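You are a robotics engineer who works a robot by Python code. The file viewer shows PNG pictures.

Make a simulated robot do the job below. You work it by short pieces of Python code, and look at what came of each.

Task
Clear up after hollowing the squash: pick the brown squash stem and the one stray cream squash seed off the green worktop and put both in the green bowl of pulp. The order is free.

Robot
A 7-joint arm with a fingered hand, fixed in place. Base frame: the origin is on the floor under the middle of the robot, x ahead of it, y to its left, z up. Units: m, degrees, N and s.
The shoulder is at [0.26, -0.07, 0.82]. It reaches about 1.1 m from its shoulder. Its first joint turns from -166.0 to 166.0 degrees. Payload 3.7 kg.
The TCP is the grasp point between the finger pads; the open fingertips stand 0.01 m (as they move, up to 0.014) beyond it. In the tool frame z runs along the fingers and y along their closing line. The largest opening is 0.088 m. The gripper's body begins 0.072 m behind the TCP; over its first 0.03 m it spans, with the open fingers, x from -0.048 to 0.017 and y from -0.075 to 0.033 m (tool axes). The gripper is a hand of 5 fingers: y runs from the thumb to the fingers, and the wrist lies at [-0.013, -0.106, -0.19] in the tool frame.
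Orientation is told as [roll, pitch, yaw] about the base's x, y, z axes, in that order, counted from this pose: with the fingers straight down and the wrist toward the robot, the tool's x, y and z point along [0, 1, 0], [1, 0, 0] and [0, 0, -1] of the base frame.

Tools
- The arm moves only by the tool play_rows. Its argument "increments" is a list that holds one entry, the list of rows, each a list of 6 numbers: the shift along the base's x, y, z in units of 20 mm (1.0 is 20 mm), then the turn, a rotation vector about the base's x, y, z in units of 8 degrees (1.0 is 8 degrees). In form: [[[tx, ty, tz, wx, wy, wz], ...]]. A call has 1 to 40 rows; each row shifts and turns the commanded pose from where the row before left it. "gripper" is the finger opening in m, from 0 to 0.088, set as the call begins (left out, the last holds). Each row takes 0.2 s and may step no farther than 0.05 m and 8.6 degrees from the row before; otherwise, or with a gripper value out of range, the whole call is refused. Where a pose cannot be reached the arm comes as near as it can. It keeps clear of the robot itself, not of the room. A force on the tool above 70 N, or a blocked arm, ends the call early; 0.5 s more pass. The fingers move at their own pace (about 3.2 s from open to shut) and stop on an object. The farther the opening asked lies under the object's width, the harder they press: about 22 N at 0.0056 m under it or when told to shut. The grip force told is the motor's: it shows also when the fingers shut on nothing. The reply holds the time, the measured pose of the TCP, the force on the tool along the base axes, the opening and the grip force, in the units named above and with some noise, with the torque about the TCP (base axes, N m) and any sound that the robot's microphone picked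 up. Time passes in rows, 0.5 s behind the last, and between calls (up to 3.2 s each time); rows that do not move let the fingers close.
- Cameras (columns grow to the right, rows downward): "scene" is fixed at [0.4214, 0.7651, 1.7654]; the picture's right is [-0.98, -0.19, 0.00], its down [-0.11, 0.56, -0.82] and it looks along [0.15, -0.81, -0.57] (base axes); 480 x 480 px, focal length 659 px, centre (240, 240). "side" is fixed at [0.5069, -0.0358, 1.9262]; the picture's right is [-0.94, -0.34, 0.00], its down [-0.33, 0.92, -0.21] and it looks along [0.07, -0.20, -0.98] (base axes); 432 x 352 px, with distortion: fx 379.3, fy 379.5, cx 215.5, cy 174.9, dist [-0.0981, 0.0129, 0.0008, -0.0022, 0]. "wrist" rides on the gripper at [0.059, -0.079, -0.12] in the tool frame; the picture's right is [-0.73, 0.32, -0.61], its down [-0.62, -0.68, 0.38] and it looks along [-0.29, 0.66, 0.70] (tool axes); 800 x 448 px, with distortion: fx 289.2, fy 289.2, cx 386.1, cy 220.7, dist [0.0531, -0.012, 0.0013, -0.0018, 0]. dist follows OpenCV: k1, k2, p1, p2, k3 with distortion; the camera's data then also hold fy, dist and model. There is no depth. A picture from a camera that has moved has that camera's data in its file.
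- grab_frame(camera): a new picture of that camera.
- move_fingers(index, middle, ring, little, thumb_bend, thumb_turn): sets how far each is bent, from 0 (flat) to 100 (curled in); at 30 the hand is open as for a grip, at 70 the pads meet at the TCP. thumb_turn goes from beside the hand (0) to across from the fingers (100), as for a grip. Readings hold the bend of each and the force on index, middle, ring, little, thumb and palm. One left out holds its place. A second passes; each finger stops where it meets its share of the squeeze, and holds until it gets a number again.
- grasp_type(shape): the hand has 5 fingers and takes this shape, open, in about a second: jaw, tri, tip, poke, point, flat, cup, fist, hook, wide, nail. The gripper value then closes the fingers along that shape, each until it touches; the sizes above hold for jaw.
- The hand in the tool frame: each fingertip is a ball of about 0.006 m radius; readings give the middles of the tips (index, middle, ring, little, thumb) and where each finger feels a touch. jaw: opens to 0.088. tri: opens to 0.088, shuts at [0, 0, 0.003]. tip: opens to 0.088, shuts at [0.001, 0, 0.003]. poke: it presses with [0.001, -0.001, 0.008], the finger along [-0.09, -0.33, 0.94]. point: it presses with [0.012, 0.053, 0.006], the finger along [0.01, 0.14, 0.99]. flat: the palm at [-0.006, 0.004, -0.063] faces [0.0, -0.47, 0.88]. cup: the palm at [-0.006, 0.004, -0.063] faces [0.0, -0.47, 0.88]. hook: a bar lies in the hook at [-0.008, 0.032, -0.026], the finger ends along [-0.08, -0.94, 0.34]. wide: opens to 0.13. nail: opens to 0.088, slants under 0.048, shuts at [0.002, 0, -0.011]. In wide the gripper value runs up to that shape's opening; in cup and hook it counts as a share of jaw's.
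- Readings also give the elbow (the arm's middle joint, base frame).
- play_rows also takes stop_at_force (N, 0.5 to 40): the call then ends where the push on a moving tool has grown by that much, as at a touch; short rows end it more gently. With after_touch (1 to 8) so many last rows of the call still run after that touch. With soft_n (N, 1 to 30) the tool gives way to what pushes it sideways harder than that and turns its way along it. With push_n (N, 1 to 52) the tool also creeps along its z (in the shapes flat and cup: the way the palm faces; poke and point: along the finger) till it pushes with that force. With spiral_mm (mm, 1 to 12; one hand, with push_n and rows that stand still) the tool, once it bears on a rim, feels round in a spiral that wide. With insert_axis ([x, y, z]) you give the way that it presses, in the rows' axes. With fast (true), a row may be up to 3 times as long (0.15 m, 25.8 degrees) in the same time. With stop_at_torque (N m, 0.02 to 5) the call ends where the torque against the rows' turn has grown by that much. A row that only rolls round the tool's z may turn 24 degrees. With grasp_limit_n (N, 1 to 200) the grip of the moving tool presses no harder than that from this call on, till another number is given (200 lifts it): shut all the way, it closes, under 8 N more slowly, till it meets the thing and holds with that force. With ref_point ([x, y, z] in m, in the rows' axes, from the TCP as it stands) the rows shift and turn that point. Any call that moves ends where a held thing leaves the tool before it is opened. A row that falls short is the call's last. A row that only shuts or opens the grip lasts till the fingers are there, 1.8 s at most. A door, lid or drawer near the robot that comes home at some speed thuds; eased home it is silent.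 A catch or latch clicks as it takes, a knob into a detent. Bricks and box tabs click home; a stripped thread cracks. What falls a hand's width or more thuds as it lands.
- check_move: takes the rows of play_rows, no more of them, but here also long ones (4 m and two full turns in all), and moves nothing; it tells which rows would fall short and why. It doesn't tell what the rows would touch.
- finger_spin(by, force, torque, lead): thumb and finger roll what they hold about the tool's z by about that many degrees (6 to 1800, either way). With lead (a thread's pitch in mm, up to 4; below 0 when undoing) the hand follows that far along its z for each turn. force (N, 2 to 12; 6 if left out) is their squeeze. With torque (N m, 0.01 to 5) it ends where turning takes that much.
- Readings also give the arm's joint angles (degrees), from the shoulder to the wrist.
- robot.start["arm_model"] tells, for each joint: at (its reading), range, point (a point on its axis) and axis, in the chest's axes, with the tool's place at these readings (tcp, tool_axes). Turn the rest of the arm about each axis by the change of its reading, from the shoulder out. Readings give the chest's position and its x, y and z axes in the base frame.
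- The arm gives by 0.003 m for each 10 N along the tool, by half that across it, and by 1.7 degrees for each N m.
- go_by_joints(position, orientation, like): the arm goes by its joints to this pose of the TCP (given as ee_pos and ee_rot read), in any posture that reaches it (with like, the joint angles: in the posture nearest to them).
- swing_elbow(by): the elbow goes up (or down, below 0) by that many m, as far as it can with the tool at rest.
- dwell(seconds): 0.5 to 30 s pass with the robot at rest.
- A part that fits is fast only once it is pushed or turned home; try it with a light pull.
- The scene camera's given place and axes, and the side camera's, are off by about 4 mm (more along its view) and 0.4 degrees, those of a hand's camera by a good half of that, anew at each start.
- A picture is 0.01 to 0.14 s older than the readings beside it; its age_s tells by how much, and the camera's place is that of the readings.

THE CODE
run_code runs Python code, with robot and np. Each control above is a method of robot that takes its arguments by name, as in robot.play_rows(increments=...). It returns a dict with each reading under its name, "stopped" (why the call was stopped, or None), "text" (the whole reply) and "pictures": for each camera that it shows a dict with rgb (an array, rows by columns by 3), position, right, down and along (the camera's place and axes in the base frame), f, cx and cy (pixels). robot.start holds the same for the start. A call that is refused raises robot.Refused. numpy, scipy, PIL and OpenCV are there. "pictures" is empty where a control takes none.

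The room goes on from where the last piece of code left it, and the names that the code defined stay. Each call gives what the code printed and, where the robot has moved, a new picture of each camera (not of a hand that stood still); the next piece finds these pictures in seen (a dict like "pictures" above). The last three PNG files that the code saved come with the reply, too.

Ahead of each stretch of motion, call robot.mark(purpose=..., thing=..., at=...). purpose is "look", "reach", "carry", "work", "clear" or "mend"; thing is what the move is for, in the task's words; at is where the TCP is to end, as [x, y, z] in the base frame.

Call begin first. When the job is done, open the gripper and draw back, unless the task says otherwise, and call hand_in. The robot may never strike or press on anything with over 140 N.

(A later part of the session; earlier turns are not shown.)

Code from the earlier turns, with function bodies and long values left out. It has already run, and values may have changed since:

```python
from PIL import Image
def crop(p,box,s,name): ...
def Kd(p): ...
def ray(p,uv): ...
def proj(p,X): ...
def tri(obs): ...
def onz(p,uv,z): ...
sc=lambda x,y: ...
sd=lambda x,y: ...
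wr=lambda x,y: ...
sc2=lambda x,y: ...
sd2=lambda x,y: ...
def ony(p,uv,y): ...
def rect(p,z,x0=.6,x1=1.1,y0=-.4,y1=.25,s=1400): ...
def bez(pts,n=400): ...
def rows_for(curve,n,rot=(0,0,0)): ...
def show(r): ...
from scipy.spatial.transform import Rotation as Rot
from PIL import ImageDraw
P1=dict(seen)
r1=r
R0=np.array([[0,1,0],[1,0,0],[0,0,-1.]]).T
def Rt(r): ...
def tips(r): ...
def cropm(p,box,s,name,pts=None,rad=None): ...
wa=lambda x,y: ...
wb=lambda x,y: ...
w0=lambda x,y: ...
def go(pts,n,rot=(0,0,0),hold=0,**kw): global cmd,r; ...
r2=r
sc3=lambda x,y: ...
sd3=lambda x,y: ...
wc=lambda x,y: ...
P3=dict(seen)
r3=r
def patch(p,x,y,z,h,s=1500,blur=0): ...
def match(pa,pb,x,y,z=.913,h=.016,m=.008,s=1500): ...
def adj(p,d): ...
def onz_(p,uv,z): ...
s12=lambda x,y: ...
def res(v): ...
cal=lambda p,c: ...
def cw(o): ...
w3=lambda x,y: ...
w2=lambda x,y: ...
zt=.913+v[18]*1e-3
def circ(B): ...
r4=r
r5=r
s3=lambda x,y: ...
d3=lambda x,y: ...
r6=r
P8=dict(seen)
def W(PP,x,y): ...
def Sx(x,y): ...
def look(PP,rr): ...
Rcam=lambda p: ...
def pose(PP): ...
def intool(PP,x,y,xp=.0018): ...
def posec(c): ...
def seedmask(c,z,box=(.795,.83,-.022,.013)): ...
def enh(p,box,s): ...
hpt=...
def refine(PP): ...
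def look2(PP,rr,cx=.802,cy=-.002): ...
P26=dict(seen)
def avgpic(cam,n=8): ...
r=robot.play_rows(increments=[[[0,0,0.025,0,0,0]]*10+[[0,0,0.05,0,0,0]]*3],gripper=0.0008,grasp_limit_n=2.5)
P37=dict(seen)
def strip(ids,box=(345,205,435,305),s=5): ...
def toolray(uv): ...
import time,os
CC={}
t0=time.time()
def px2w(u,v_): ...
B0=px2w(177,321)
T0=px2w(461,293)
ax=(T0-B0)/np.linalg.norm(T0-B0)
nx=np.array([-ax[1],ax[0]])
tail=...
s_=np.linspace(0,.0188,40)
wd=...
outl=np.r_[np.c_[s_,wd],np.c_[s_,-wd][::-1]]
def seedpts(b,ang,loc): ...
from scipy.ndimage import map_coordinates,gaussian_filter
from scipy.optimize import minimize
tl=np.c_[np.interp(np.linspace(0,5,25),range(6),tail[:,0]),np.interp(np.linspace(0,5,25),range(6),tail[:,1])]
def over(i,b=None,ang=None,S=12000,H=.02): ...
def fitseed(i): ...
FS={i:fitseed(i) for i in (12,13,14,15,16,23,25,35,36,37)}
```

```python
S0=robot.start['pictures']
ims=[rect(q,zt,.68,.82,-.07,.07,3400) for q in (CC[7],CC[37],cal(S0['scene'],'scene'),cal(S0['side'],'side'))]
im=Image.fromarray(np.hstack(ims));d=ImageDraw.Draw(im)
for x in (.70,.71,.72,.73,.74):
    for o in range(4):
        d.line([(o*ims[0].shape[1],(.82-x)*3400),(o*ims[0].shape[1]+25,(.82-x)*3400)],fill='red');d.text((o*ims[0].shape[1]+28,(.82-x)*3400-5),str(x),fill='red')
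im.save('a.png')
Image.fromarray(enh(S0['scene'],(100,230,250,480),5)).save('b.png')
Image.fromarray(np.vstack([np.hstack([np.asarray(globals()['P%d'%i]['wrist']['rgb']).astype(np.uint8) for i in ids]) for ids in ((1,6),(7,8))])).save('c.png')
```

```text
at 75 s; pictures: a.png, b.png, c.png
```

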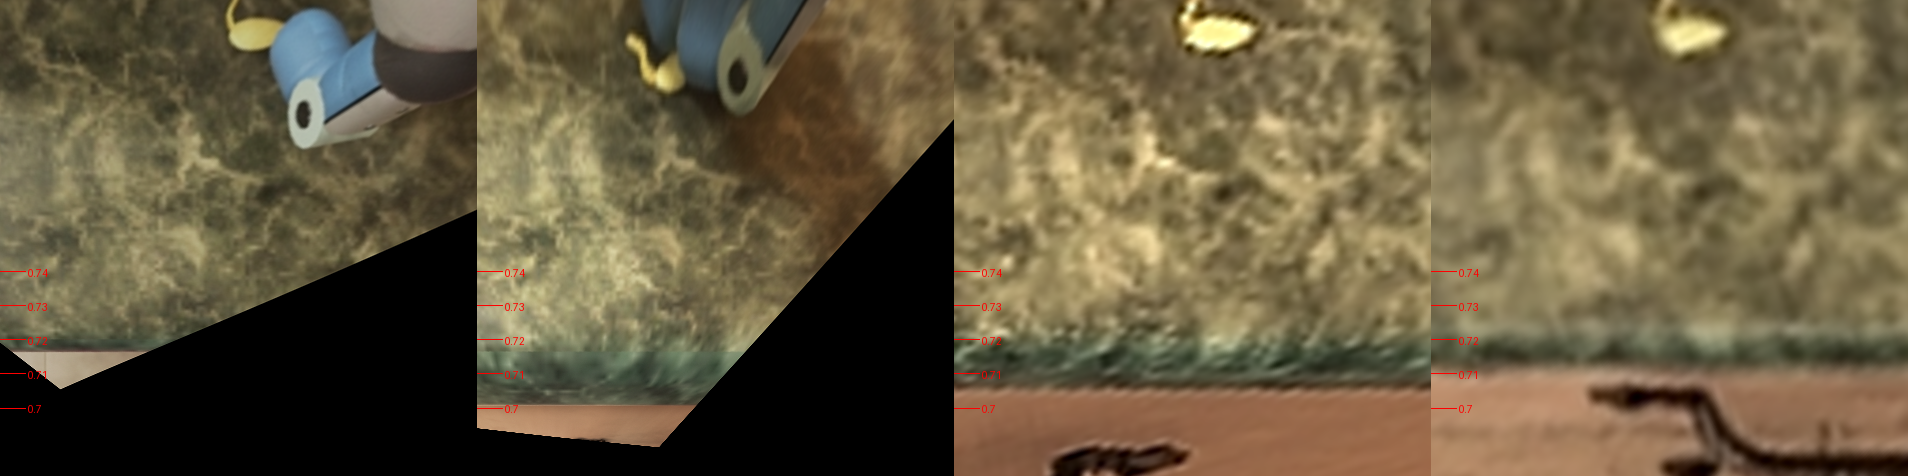

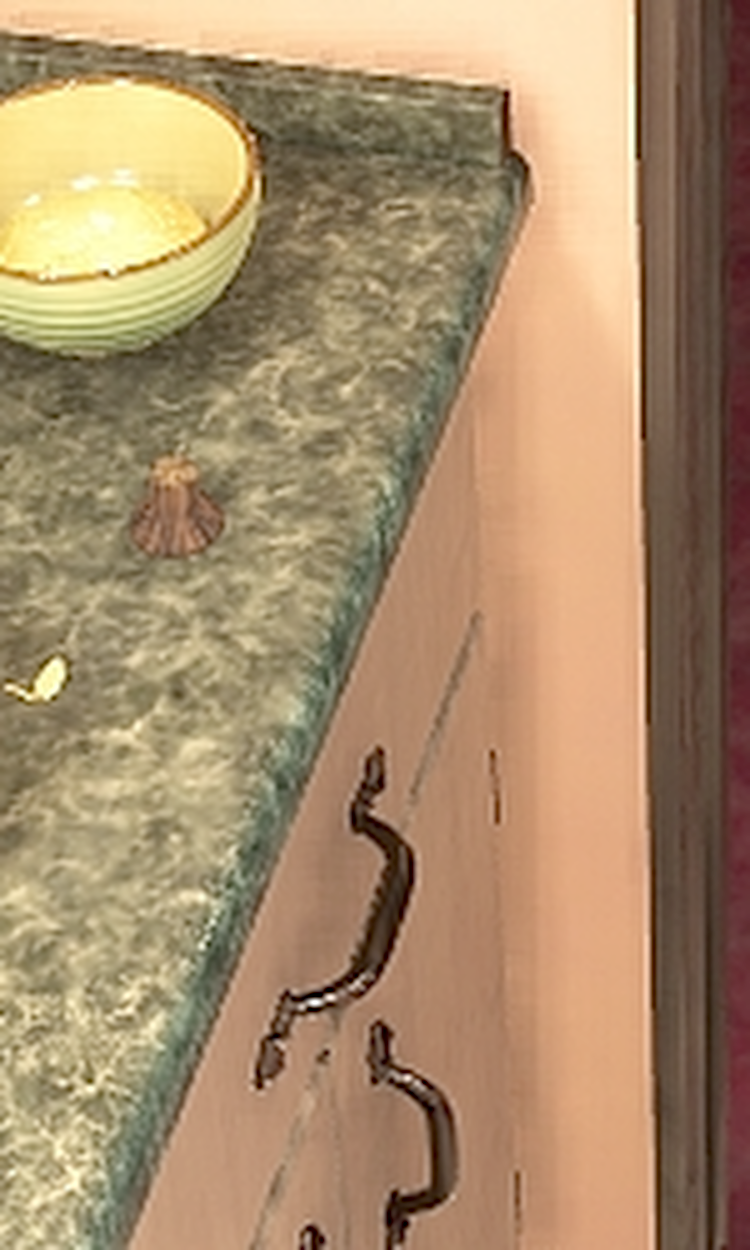

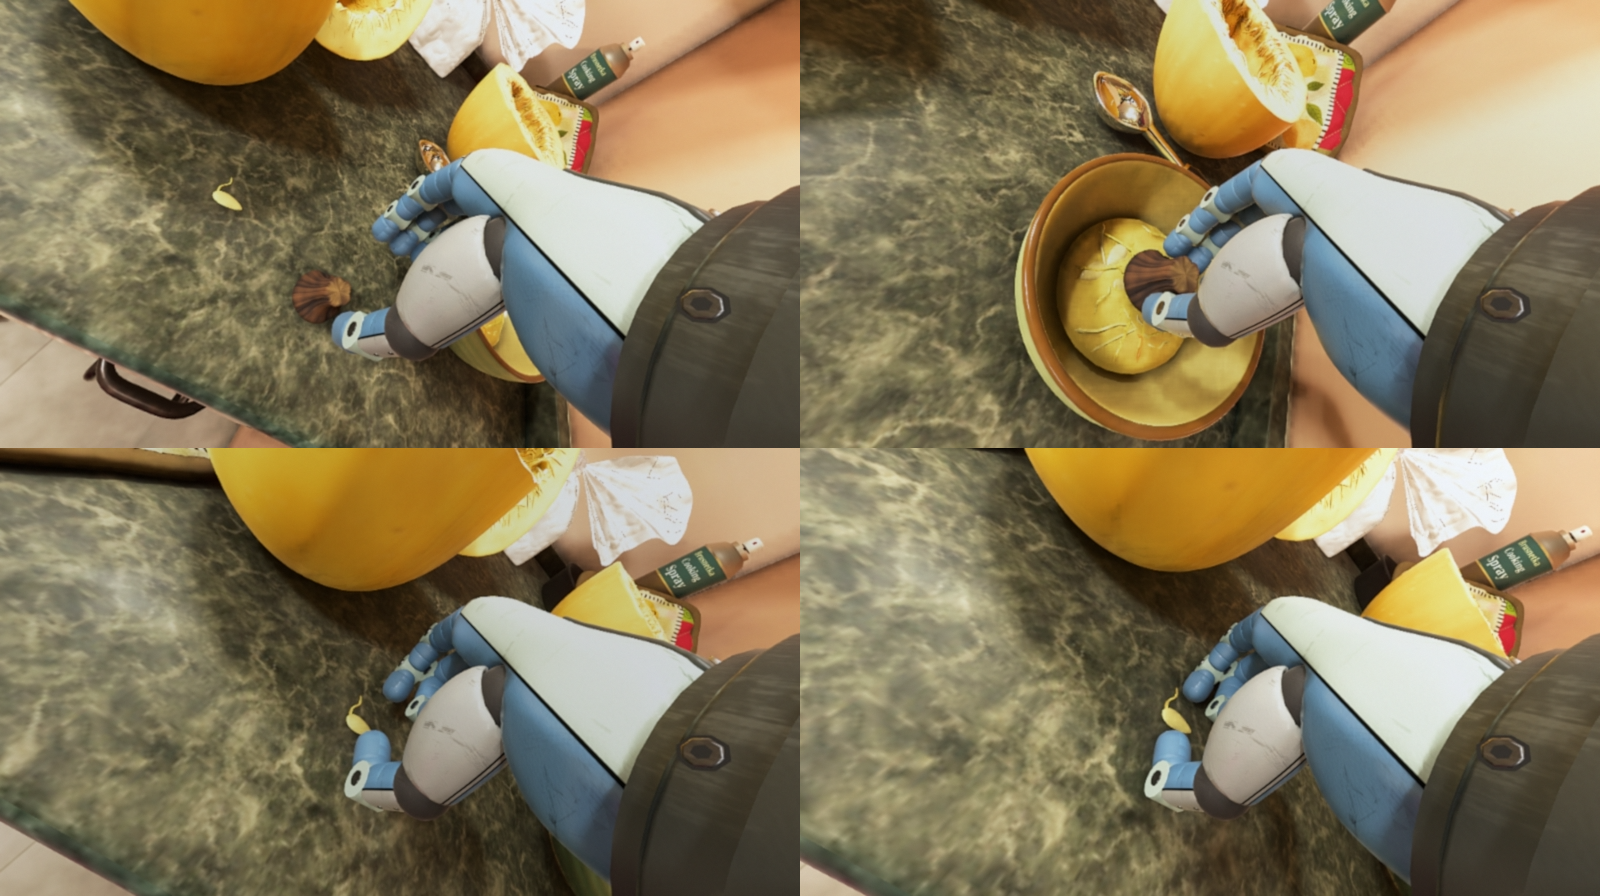

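```python
print(np.array(hpt).round(3))
sd=cal(S0['side'],'side');sc=cal(S0['scene'],'scene')
th=np.linspace(0,2*np.pi,60)
def sq(cx=.897,cy=.09):
    return np.vstack([np.c_[cx+rr*np.cos(th),cy+rr*np.sin(th),np.full(60,z)] for z,rr in ((.92,.042),(.935,.058),(.95,.067),(.975,.073),(1.0,.073),(1.02,.07))])
Q=sq()
cropm(sd,(0,190,130,310),6,'a.png',Q);cropm(sc,(0,300,130,440),6,'b.png',Q);cropm(CC[37],(350,0,800,260),2.5,'c.png',Q[(Q-CC[37]['position'])@CC[37]['along']>.1])
for rl,yw in ((-35,37),(-15,37),(-6,37),(0,37),(0,25)):
    Rg=Rot.from_euler('xyz',[rl,-4,yw],degrees=True).as_matrix()@R0
    X=(np.array(hpt)-[.003,0,-.005])@Rg.T+[.7974,.0113,zt]
    print(rl,yw,(np.hypot(X[:,0]-.897,X[:,1]-.09)-np.interp(X[:,2],[.92,.935,.95,.975,1,1.02],[.042,.058,.067,.073,.073,.07])).round(3))
```

```text
[[ 0.015  0.044 -0.038]
 [ 0.018  0.04  -0.06 ]
 [ 0.02   0.033 -0.086]
 [ 0.02   0.02  -0.109]
 [ 0.02   0.    -0.1  ]
 [ 0.012  0.03  -0.02 ]
 [ 0.03  -0.03  -0.15 ]
 [ 0.04  -0.07  -0.19 ]
 [ 0.075 -0.06  -0.12 ]]
-35 37 [0.033 0.032 0.042 0.06  0.074 0.056 0.122 0.175 0.157]
-15 37 [0.025 0.024 0.032 0.049 0.065 0.052 0.107 0.154 0.143]
-6 37 [0.023 0.022 0.029 0.046 0.063 0.05  0.101 0.146 0.139]
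0 37 [0.021 0.02  0.028 0.044 0.062 0.049 0.099 0.142 0.137]
0 25 [0.019 0.017 0.024 0.041 0.058 0.048 0.094 0.136 0.126]
at 75 s; pictures: a.png, b.png, c.png
```

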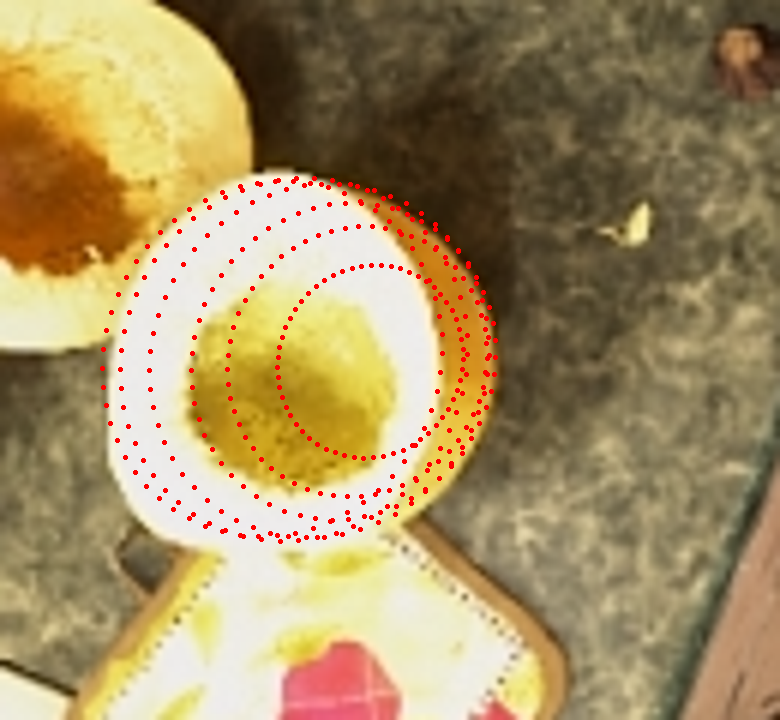

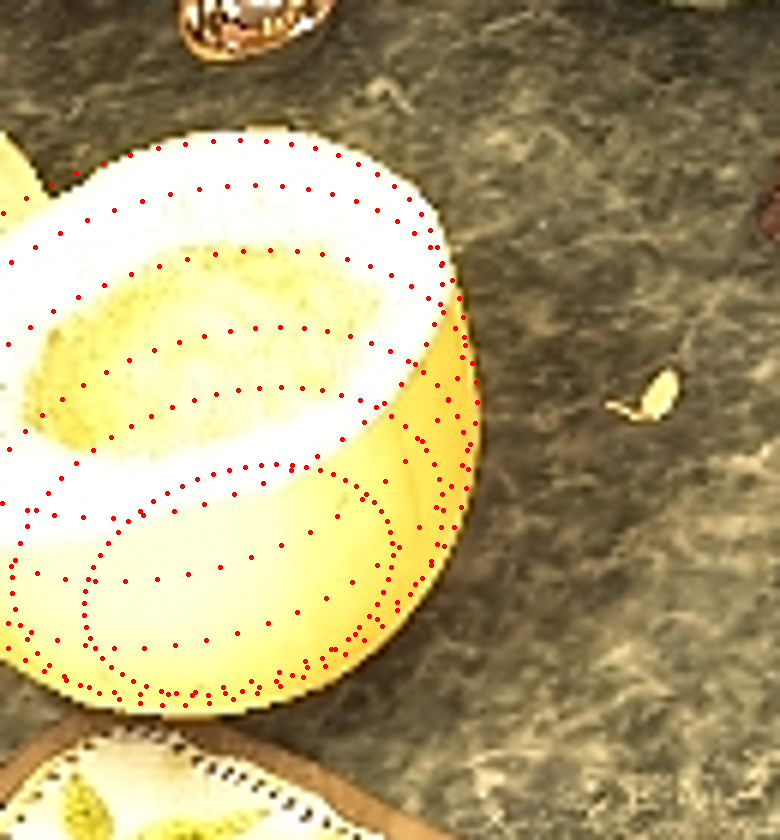

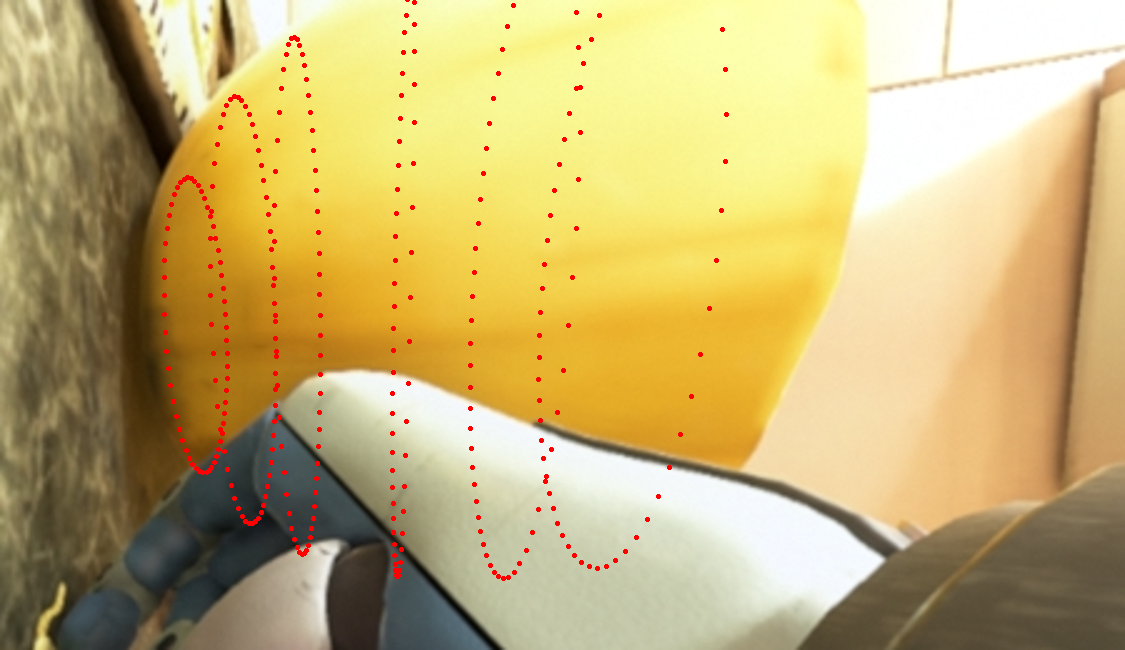

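```python
def RG(e): return Rot.from_euler('xyz',e,degrees=True).as_matrix()@R0
def rv(Ra,Rb): return Rot.from_matrix(Rb@Ra.T).as_rotvec(degrees=True)
Rg=RG([-5,-4,36]);tgt=np.array([.7975,.0116,zt+.0005])-Rg@[.0033,0,-.0045]+[.0002,.0002,.0004]
robot.mark(purpose="mend",thing="cream squash seed",at=tgt.round(4).tolist())
cmd=np.array(r['ee_pos']);print(cmd,tgt)
go([cmd+[0,0,.006],tgt+[0,0,.009],tgt],8,rot=rv(Rt(r),Rg),gripper=0.0095)
r=robot.play_rows(increments=[[[0]*6]*3],push_n=4,insert_axis=[0,0,-1]);show(r);r38=r
```

```text
[0.8046 0.0065 0.9121] [0.8000996  0.00899512 0.90632925]
t: 77.7
ee_pos: [0.7999, 0.0074, 0.9064]
ee_rot: [-5.0, -3.9, 35.8]
ft_force: [-0.4, -0.5, 0.2]
ft_torque: [0.0, -0.01, -0.01]
width: 0.0094
finger_force: 0.1
shape: nail
bend: [73.0, 93.0, 95.0, 96.0, 50.0, 100.0]
finger forces: [0.1, 0.0, 0.0, 0.0, 0.1, 0.1]
fingertips: [[0.0029, 0.0104, -0.01], [-0.007, -0.0033, -0.0405], [-0.0214, -0.0069, -0.0467], [-0.0303, -0.0075, -0.052], [0.0022, -0.0117, -0.0123]]
joint angles: [-10.8, 3.8, -9.7, 119.7, 46.6, 26.5, -73.0]
elbow: [0.3324, -0.0648, 1.2828]
joints allow a turn about the tool's z of: [10.0, -190.0]
chest position: [0.261, -0.0012, 0.82]
chest axes: [[1.0, 0.0, -0.001], [0.0, 1.0, 0.0003], [0.001, -0.0003, 1.0]]
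t: 78.5
ee_pos: [0.7992, 0.0078, 0.9061]
ee_rot: [-5.0, -3.9, 35.8]
ft_force: [1.5, -1.1, 3.9]
mean force: [0.16, -0.55, 2.42]
ft_torque: [0.0, 0.02, 0.03]
width: 0.0099
finger_force: 0.0
shape: nail
bend: [73.0, 93.0, 95.0, 96.0, 50.0, 100.0]
finger forces: [1.4, 0.1, 0.0, 0.1, 3.0, 0.1]
fingertips: [[0.0027, 0.0107, -0.011], [-0.007, -0.0033, -0.0405], [-0.0214, -0.0069, -0.0467], [-0.0303, -0.0075, -0.052], [0.0011, -0.0124, -0.0117]]
touch: [[0.006, 0.0063, -0.0047], -, -, -, [0.0032, -0.0132, -0.0057]]
joint angles: [-10.8, 3.8, -9.6, 119.8, 46.8, 26.4, -73.2]
elbow: [0.3324, -0.0648, 1.2828]
joints allow a turn about the tool's z of: [10.0, -190.0]
chest position: [0.261, -0.0013, 0.82]
chest axes: [[1.0, 0.0, -0.0009], [0.0, 1.0, 0.0003], [0.0009, -0.0003, 1.0]]
at 79 s; pictures: scene, wrist, side
```

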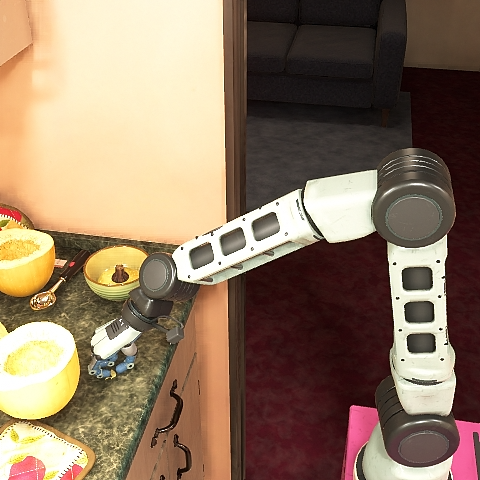

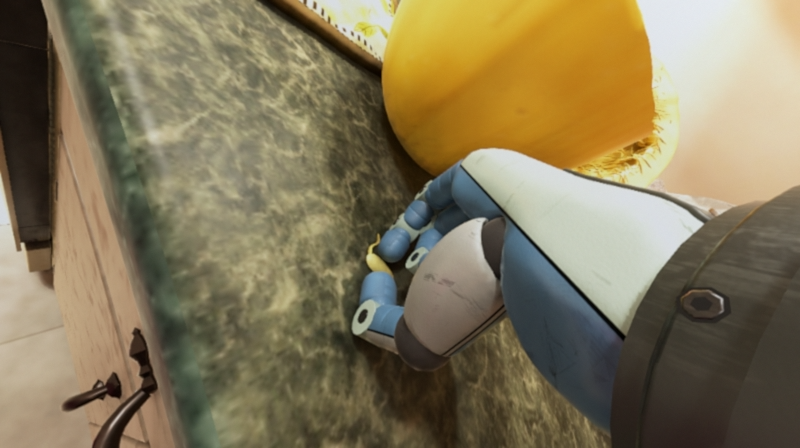

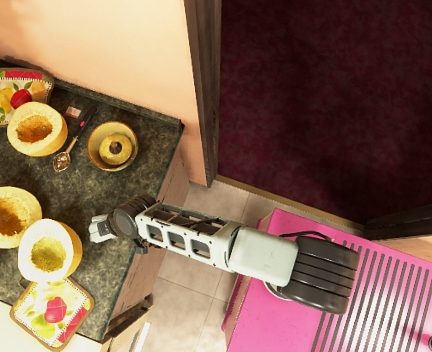

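```python
def look3(i,prev=None,fit=True):
    PP=globals()['P%d'%i];q=globals()['r%d'%i]
    c,k,e=refine(PP);CC[i]=c;p,R=posec(c);ft=np.array(q['fingertips'])[[0,4]]
    print('pnp',k,round(e,2),((p-q['ee_pos'])*1000).round(1),'tips',((ft@R.T+p-[0,0,zt])*1000).round(1).tolist())
    if q.get('touch') is not None:
        for j,kk in ((0,0),(1,4)):
            t=q['touch'][kk]
            if t is not None and not isinstance(t,str): print('touch',kk,((np.array(t)-ft[j])*1000).round(1),((np.array(t)@R.T+p-[0,0,zt])*1000).round(1))
    if fit:
        FS[i]=fitseed(i);b,a=FS[i];w=seedpts(b,np.radians(a),np.array([[.0077,0]]))[0]
        print('seed',b.round(4),round(a+90,1),'widest',w.round(4),'in tool',((np.r_[w,zt+.001]-p)@R*1000).round(1))
    ids=([prev] if prev else [])+[i]
    Image.fromarray(np.hstack([over(j,*FS[j],S=16000) if j in FS else over(j,S=16000) for j in ids])).save('a.png')
    Image.fromarray(strip(ids,box=(345,210,425,300),s=9)).save('b.png')
P38=dict(seen);look3(38)
```

```text
pnp 120 0.15 [ 0.7  0.4 -1.3] tips [[805.8, 17.0, 6.6], [788.0, 2.2, 5.8]]
touch 0 [ 3.3 -4.4  6.3] [ 8.01e+02  1.69e+01 -3.00e-01]
touch 4 [ 2.1 -0.8  6. ] [ 7.868e+02  3.200e+00 -4.000e-01]
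seed [0.7926 0.0177] 38.5 widest [0.7974 0.0116] in tool [ 3.8  0.3 -6.2]
at 79 s; pictures: a.png, b.png
```

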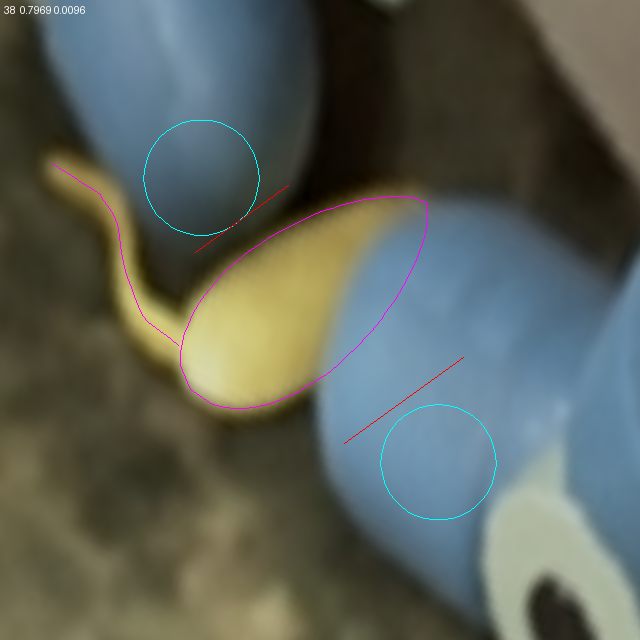

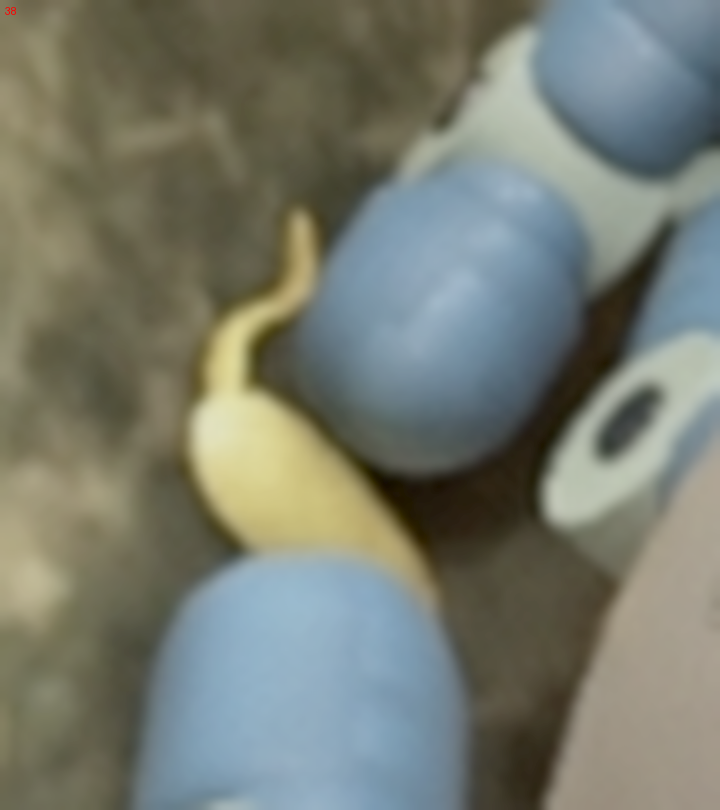

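```python
robot.mark(purpose="reach", thing="cream squash seed", at=[0.7995,0.008,0.906])
yw=np.radians(36);pax=np.array([-np.sin(yw),np.cos(yw),0])
rows=[[0,0,0]+(pax*-.4/8).tolist()]*3+[[0]*6]*3
r=robot.play_rows(increments=[rows],gripper=0.0035,grasp_limit_n=5,push_n=4,insert_axis=[0,0,-1]);show(r);r39=r
```

```text
t: 80.2
ee_pos: [0.7991, 0.0087, 0.904]
ee_rot: [-5.0, -5.2, 36.0]
ft_force: [-0.8, 0.9, 5.4]
mean force: [-0.31, 0.29, 3.78]
ft_torque: [-0.01, 0.04, 0.04]
width: 0.0031
finger_force: 0.8
shape: nail
bend: [76.0, 97.0, 99.0, 99.0, 53.0, 100.0]
finger forces: [3.4, 0.0, 0.1, 0.1, 3.1, 0.0]
fingertips: [[0.0029, 0.0047, -0.0114], [-0.0069, -0.0028, -0.0442], [-0.0214, -0.0052, -0.0508], [-0.0314, -0.0065, -0.0561], [0.0019, -0.0055, -0.0132]]
touch: [[0.006, 0.0018, -0.0084], -, -, -, [0.0044, -0.0073, -0.0084]]
joint angles: [-10.1, 3.7, -9.2, 120.5, 50.9, 25.9, -77.2]
elbow: [0.3312, -0.0632, 1.2823]
joints allow a turn about the tool's z of: [10.0, -190.0]
chest position: [0.2609, -0.0012, 0.8201]
chest axes: [[1.0, 0.0, -0.0008], [0.0, 1.0, 0.0003], [0.0008, -0.0003, 1.0]]
at 80 s; pictures: scene, wrist, side
```

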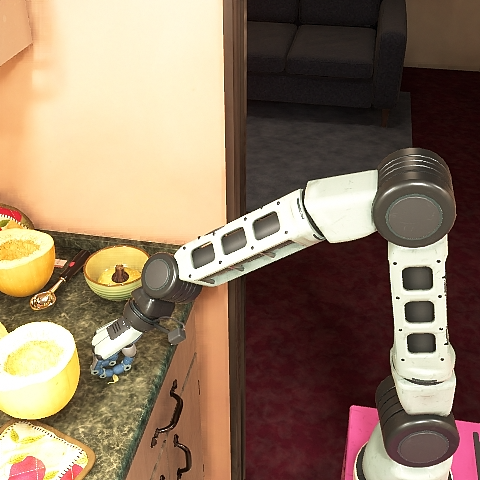

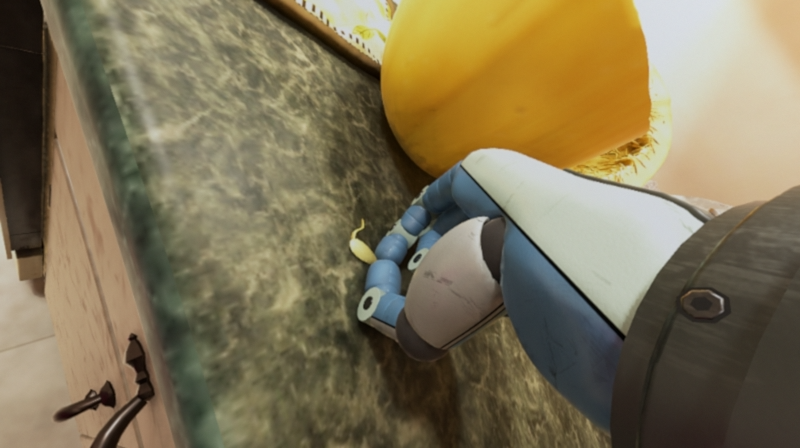

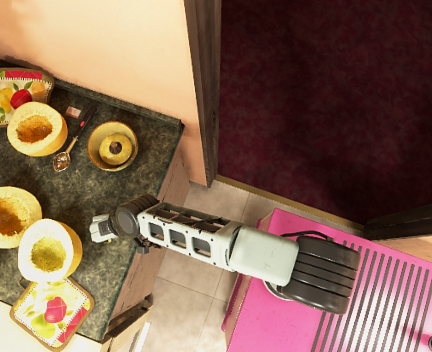

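```python
P39=dict(seen);look3(39,38)
```

```text
pnp 124 0.16 [ 0.7 -0.6 -0.5] tips [[800.5, 13.3, 5.4], [792.6, 6.6, 6.3]]
touch 0 [ 3.1 -2.9  3. ] [796.7  14.1   1.9]
touch 4 [ 2.5 -1.8  4.8] [790.3   7.5   1.2]
seed [0.7895 0.0259] 4.2 widest [0.79   0.0183] in tool [13.3 -1.2 -8.4]
at 80 s; pictures: a.png, b.png
```

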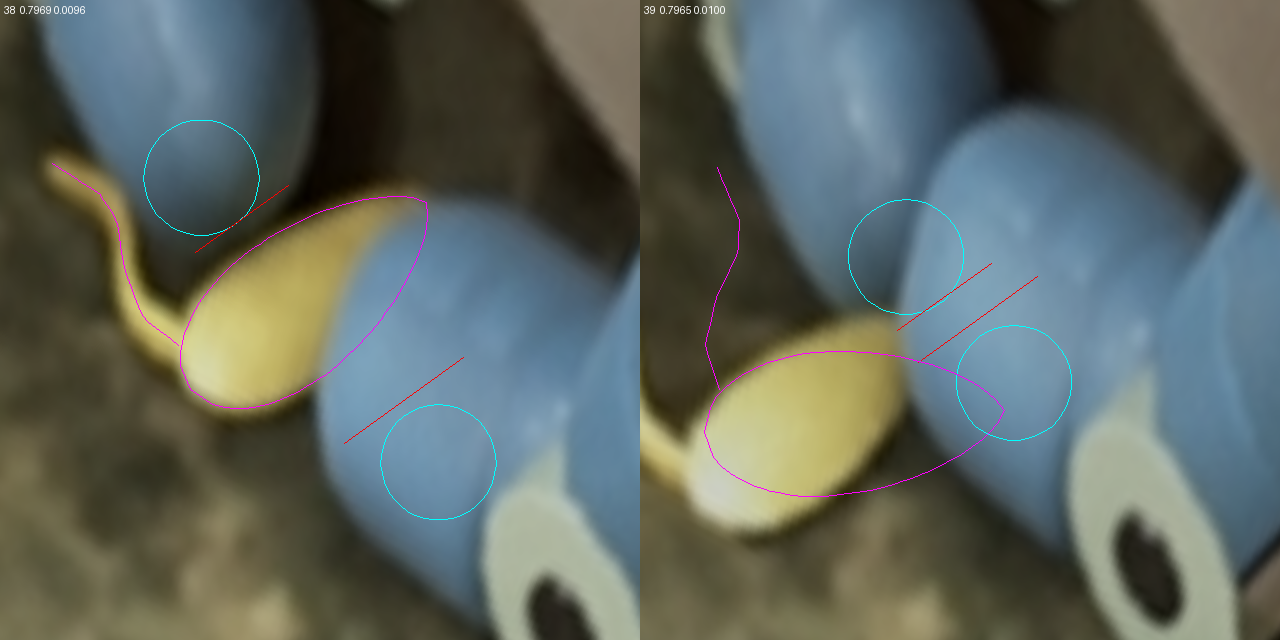

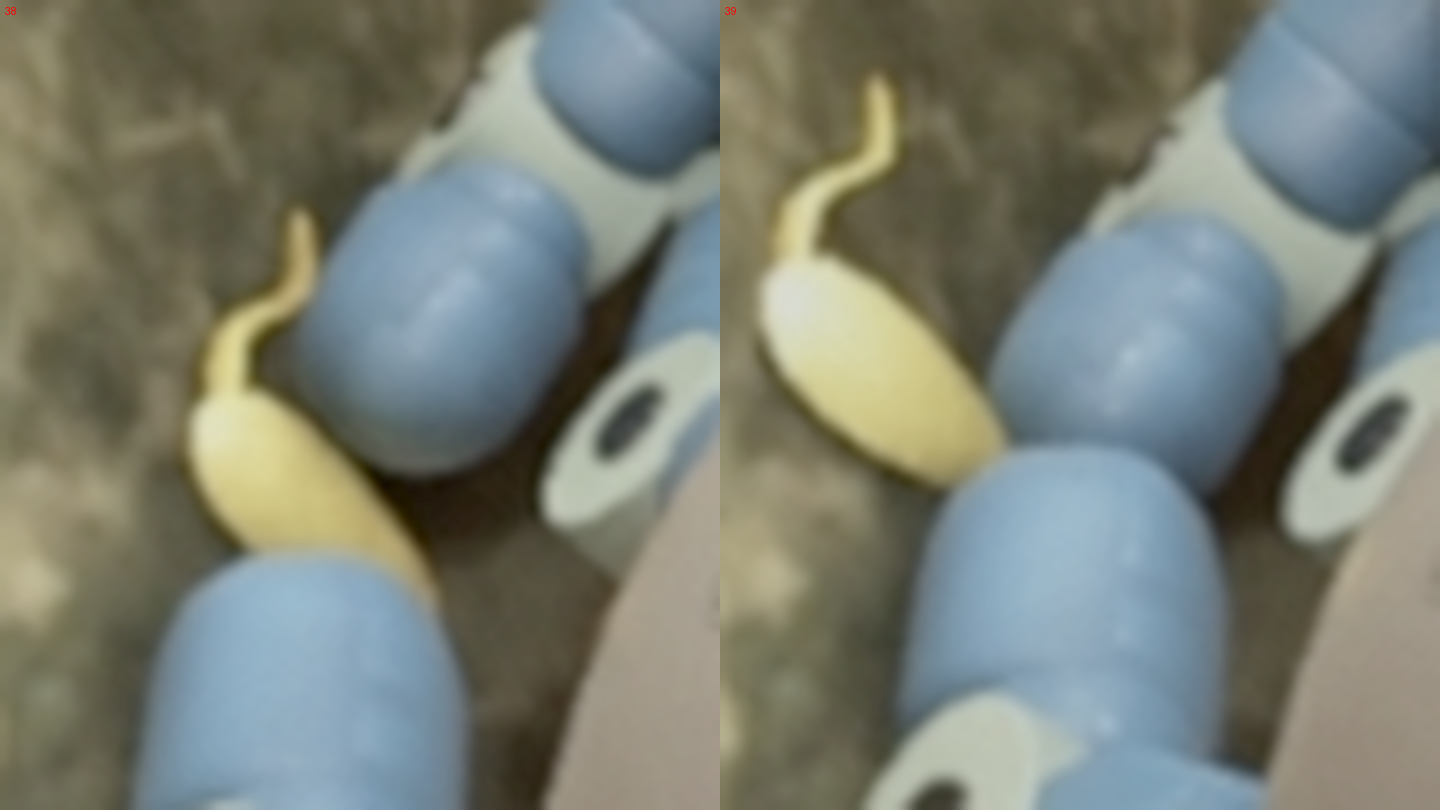

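```python
def fitseed(i,init=None,cams=None,smax=.005):
    cams=cams or [CC[i]]
    Ys=[gaussian_filter(np.clip((a[...,0]+a[...,1])/2-.6*a[...,2],0,None),.5) for a in [np.asarray(c['rgb'],float) for c in cams]]
    m=outl[:,0]<smax;o=outl[m];nr=(o-np.c_[np.clip(o[:,0],.005,.012),0*o[:,0]]);nr/=np.linalg.norm(nr,axis=1)[:,None]+1e-9
    def val(x,loc):
        X=seedpts(x[:2]/1000,np.radians(x[2]),loc);X=np.c_[X,np.full(len(X),zt+.001)]
        return sum(map_coordinates(Y,proj(c,X).T[::-1],order=1).mean() for c,Y in zip(cams,Ys))
    cost=lambda x:-(val(x,tl)-.5*val(x,tl+[.0018,0])-.5*val(x,tl-[.0018,0])+val(x,o-nr*.0006)-val(x,o+nr*.0008))
    b,a=init or FS[max(k for k in FS if k<i)]
    g=[np.r_[np.array(b)*1000+[dx,dy],a+da] for dx in range(-6,7,2) for dy in range(-6,7,2) for da in (-24,-12,0,12,24)]
    g.sort(key=cost);res=min((minimize(cost,x,method='Nelder-Mead',options=dict(initial_simplex=x+np.r_[[[0,0,0]],np.diag([1,1,5])],xatol=.03,fatol=.05)) for x in g[:3]),key=lambda s:s.fun)
    return res.x[:2]/1000,res.x[2]
FS[39]=fitseed(39,([.785,.027],-52),smax=.014);print(FS[39])
print('scene',fitseed(39,FS[39],[cal(P39['scene'],'scene')],smax=.012))
Image.fromarray(np.hstack([over(39,*FS[39],S=12000,H=.026),rect(cal(P39['scene'],'scene'),zt+.001,.7965-.026,.7965+.026,.01-.026,.01+.026,12000)[:624,:624]])).save('a.png')
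for q in (robot.start,r1,r2,r3,r4,r5,r6): print(q['width'],q['bend'],(np.array(q['fingertips'])[[0,4]]*1000).tolist())
Image.fromarray(np.hstack([enh(q['wrist'],(290,130,500,400),3) for q in (S0,P1,P3)])).save('b.png')
Image.fromarray(enh(P39['scene'],(75,335,145,400),12)).save('c.png')
```

```text
(array([0.78474746, 0.0266734 ]), np.float64(-51.51298604158427))
scene (array([0.78513297, 0.02671432]), np.float64(-55.15222701175388))
0.0878 [30.0, 30.0, 30.0, 30.0, 30.0, 97.0] [[4.5, 48.599999999999994, 1.8], [-0.3, -49.7, 0.9]]
0.0438 [51.0, 50.0, 50.0, 50.0, 50.0, 100.0] [[5.2, 27.2, 2.5], [-0.3, -28.5, 1.8]]
0.0149 [68.0, 62.0, 68.0, 68.0, 64.0, 100.0] [[5.5, 10.200000000000001, 2.5], [0.5, -11.6, 2.1]]
0.0059 [69.0, 68.0, 71.0, 71.0, 68.0, 100.0] [[4.8999999999999995, 8.3, 3.4], [-0.2, -7.9, 2.5]]
0.0317 [54.0, 54.0, 55.0, 55.0, 55.0, 100.0] [[4.6, 23.3, 4.2], [0.7, -23.2, 2.0]]
0.0177 [60.0, 62.0, 68.0, 68.0, 60.0, 100.0] [[5.1000000000000005, 15.8, 4.5], [-0.1, -18.1, 2.3]]
0.018 [61.0, 62.0, 68.0, 68.0, 60.0, 100.0] [[5.1000000000000005, 15.8, 4.5], [-0.1, -18.1, 2.3]]
at 80 s; pictures: a.png, b.png, c.png
```

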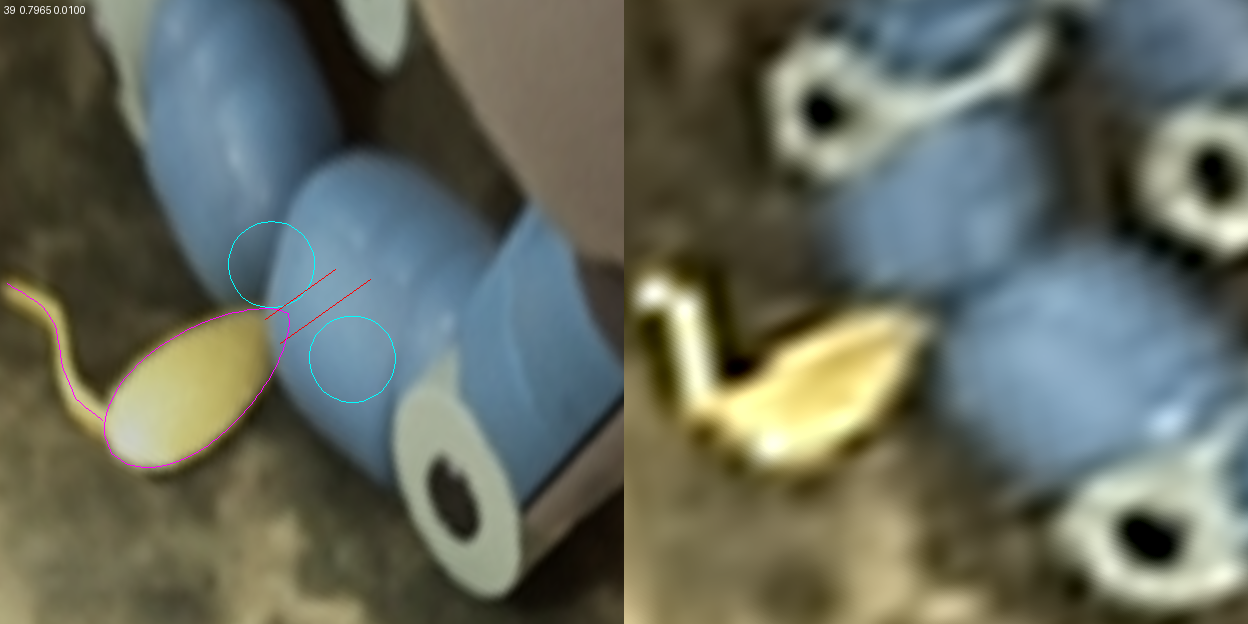

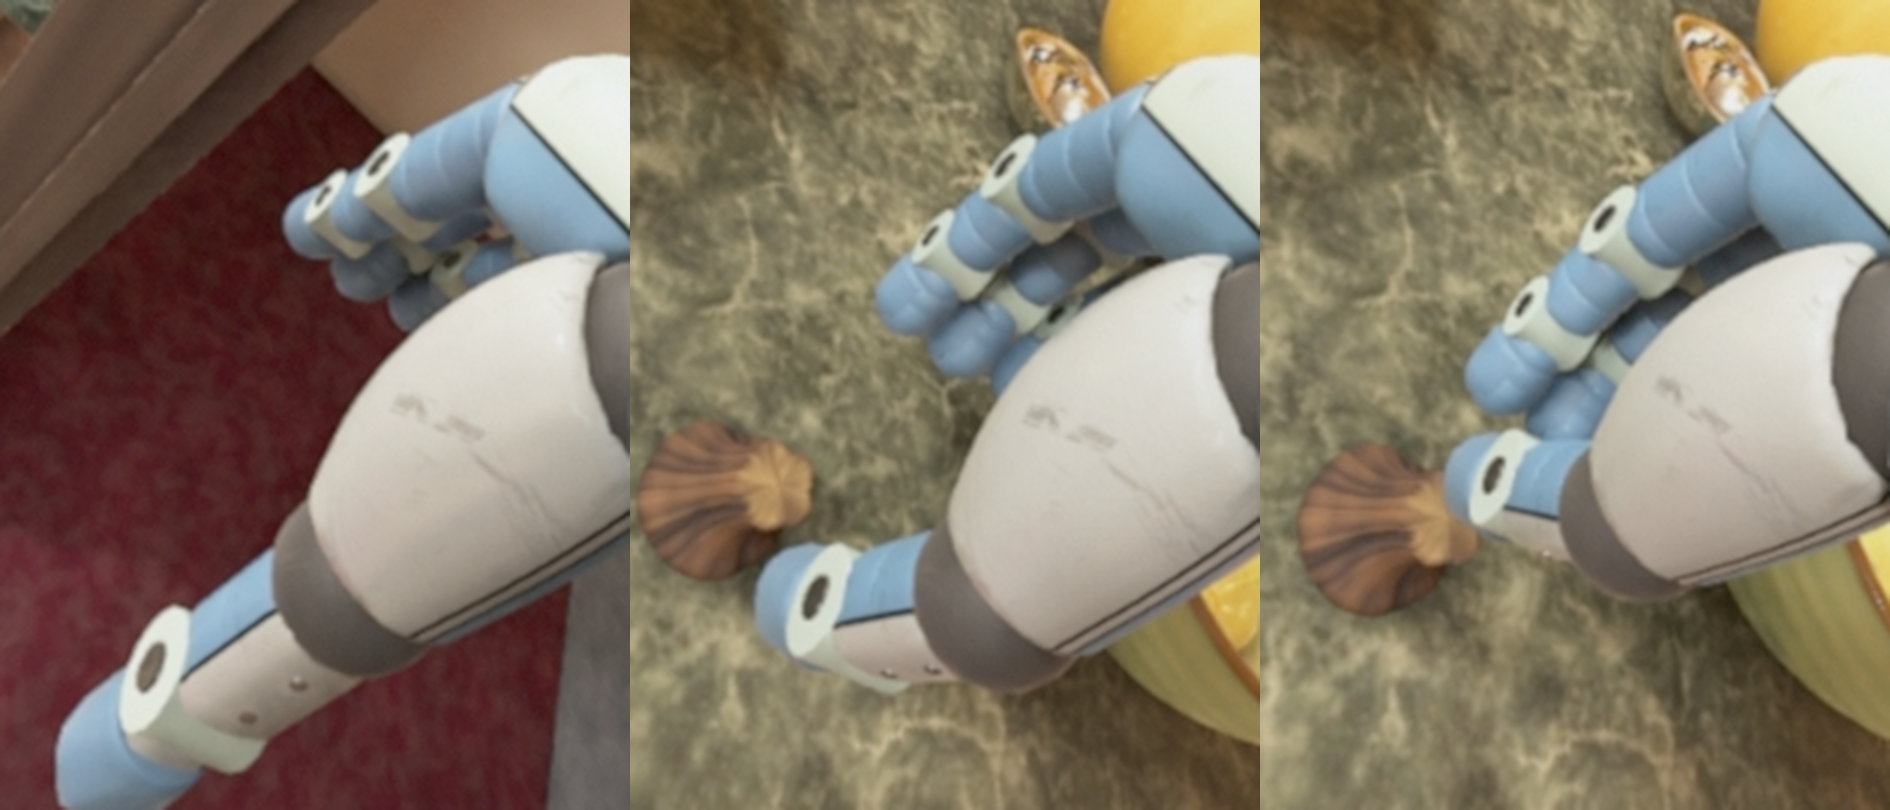

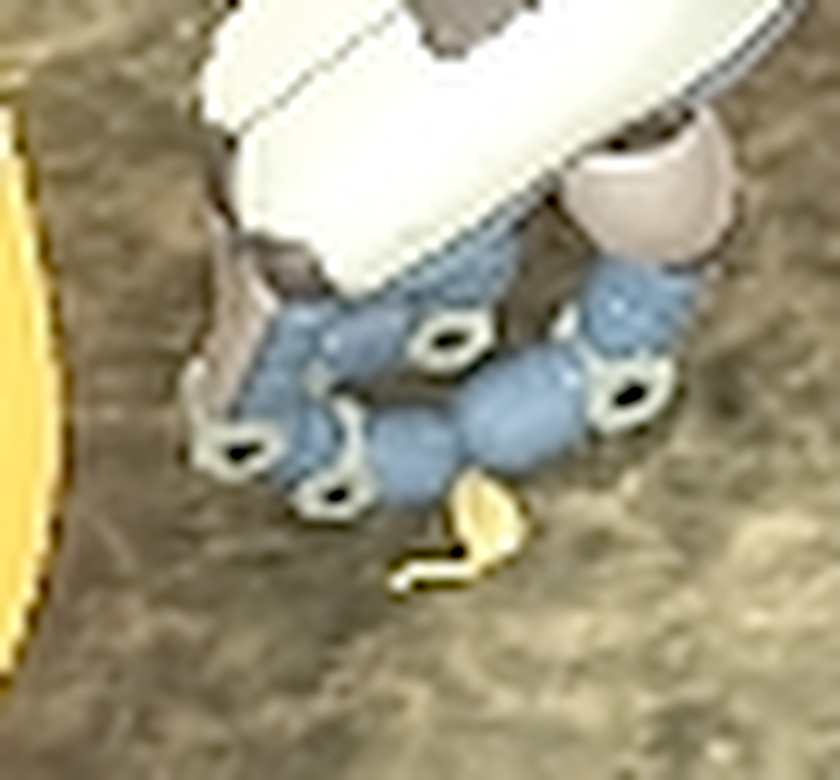

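```python
c=CC[39];p,R=posec(c);s39=cal(P39['scene'],'scene')
sc_px=lambda u,v_:(75+u/12-.5,335+v_/12-.5)
for nm,uv in (('ip',(629,395)),('dip',(337,494)),('pip',(242,451))):
    o,vv=ray(s39,sc_px(*uv));o=(o-p)@R;vv=vv@R
    print(nm,[((o+vv*(x-o[0])/vv[0])*1000).round(1).tolist() for x in (.008,.010,.012)])
for nm,uv,rr,k,xs in (('dip88',(322,196),robot.start,0,(.011,.012,.013)),('dip44',(302,237),r1,0,(.011,.012,.013)),('dip6',(265,304),r3,0,(.011,.012,.013)),
                    ('ip88',(150,667),robot.start,4,(.006,.007,.008)),('ip44',(185,597),r1,4,(.006,.007,.008)),('ip6',(236,473),r3,4,(.006,.007,.008))):
    o,vv=toolray((290+uv[0]/3-.5,130+uv[1]/3-.5));t=np.array(rr['fingertips'][k]);out=[]
    for x in xs:
        X=o+vv*(x-o[0])/vv[0];dl=(t-X)*1000
        out.append(((X*1000).round(1).tolist(),np.linalg.norm(dl).round(1).item(),np.degrees(np.arctan2(dl[1]*(-1 if k==0 else 1),dl[2])).round(0).item()))
    print(nm,out)
ims=[rect(q,zt,.68,.76,-.02,.06,5000) for q in (CC[7],CC[12],CC[26],CC[39])]
im=Image.fromarray(np.hstack(ims));d=ImageDraw.Draw(im)
for x in (.69,.70,.71,.72,.73,.74):
    for o in range(4):
        d.line([(o*ims[0].shape[1],(.76-x)*5000),(o*ims[0].shape[1]+25,(.76-x)*5000)],fill='red');d.text((o*ims[0].shape[1]+28,(.76-x)*5000-5),str(x),fill='red')
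im.save('a.png');print([CC[i]['position'].round(4) for i in (7,12,26,37,39)])
```

```text
ip [[8.0, -23.4, -20.0], [10.0, -22.8, -22.3], [12.0, -22.2, -24.7]]
dip [[8.0, 20.0, -14.4], [10.0, 20.5, -16.8], [12.0, 21.0, -19.2]]
pip [[8.0, 33.6, -28.7], [10.0, 34.1, -31.0], [12.0, 34.6, -33.4]]
dip88 [([11.0, 46.7, -7.5], 11.5, -11.0), ([12.0, 43.9, -10.0], 14.7, -22.0), ([13.0, 41.2, -12.4], 18.2, -28.0)]
dip44 [([11.0, 34.7, -7.4], 13.7, 37.0), ([12.0, 32.1, -9.8], 14.9, 22.0), ([13.0, 29.6, -12.2], 16.9, 9.0)]
dip6 [([11.0, 18.1, -5.3], 14.4, 48.0), ([12.0, 16.0, -7.8], 15.3, 34.0), ([13.0, 13.8, -10.3], 16.8, 22.0)]
ip88 [([6.0, -43.8, -11.0], 14.7, -26.0), ([7.0, -44.5, -13.1], 16.7, -21.0), ([8.0, -45.1, -15.2], 18.7, -16.0)]
ip44 [([6.0, -34.8, -12.2], 16.6, 24.0), ([7.0, -35.7, -14.3], 19.1, 24.0), ([8.0, -36.5, -16.4], 21.6, 24.0)]
ip6 [([6.0, -15.5, -11.4], 17.0, 29.0), ([7.0, -16.7, -13.5], 19.7, 29.0), ([8.0, -18.0, -15.6], 22.3, 29.0)]
[array([0.7257, 0.0416, 1.0435]), array([0.6994, 0.0223, 1.0093]), array([0.6845, 0.0521, 0.974 ]), array([0.6732, 0.0474, 0.9693]), array([0.6919, 0.0099, 1.0063])]
at 80 s; pictures: a.png
```

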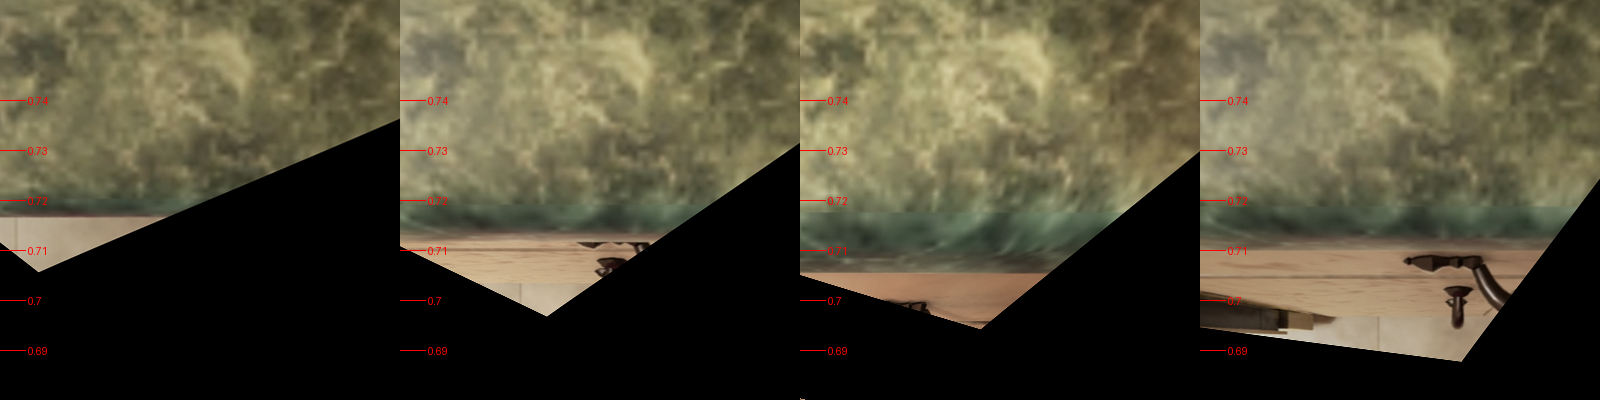

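```python
a=np.radians(np.linspace(-52,4,7));rad=np.linspace(.0108,.0098,7)
arc=np.c_[rad*np.cos(a),rad*np.sin(a),0*a]
rows=np.c_[np.diff(arc,axis=0)/.02,np.zeros((6,3))].round(4).tolist()
p1=np.array(r['ee_pos'])+arc[-1]-arc[0];Rg=RG([0,-30,0]);p2=np.array([.772,.019,zt+.042])
rows2=rows_for(bez([p1,p1+[0,0,.03],p2]),9,rv(Rt(r),Rg))
print(p1,robot.check_move(increments=[rows+rows2+[[.6,0,-2,0,0,0],[-4,0,0,0,0,0],[0,0,0,0,-1,0]]])['text'])
```

```text
[0.80222698 0.01789413 0.904     ] would fall short: row 18 (row 18: joint 4 at its end (1 is at the shoulder); short by 0.001 m and 7.0 degrees; no clear posture reaches the last pose from here; it does with the tool turned by [0.0, 15.0, 0.0] degrees about the base axes)
fingertips at the last pose, as now bent (base frame): [[0.702, 0.021, 0.922], [0.676, 0.011, 0.941], [0.67, -0.003, 0.946], [0.666, -0.013, 0.948], [0.692, 0.02, 0.916]]
at 80 s; pictures: scene, wrist, side
```

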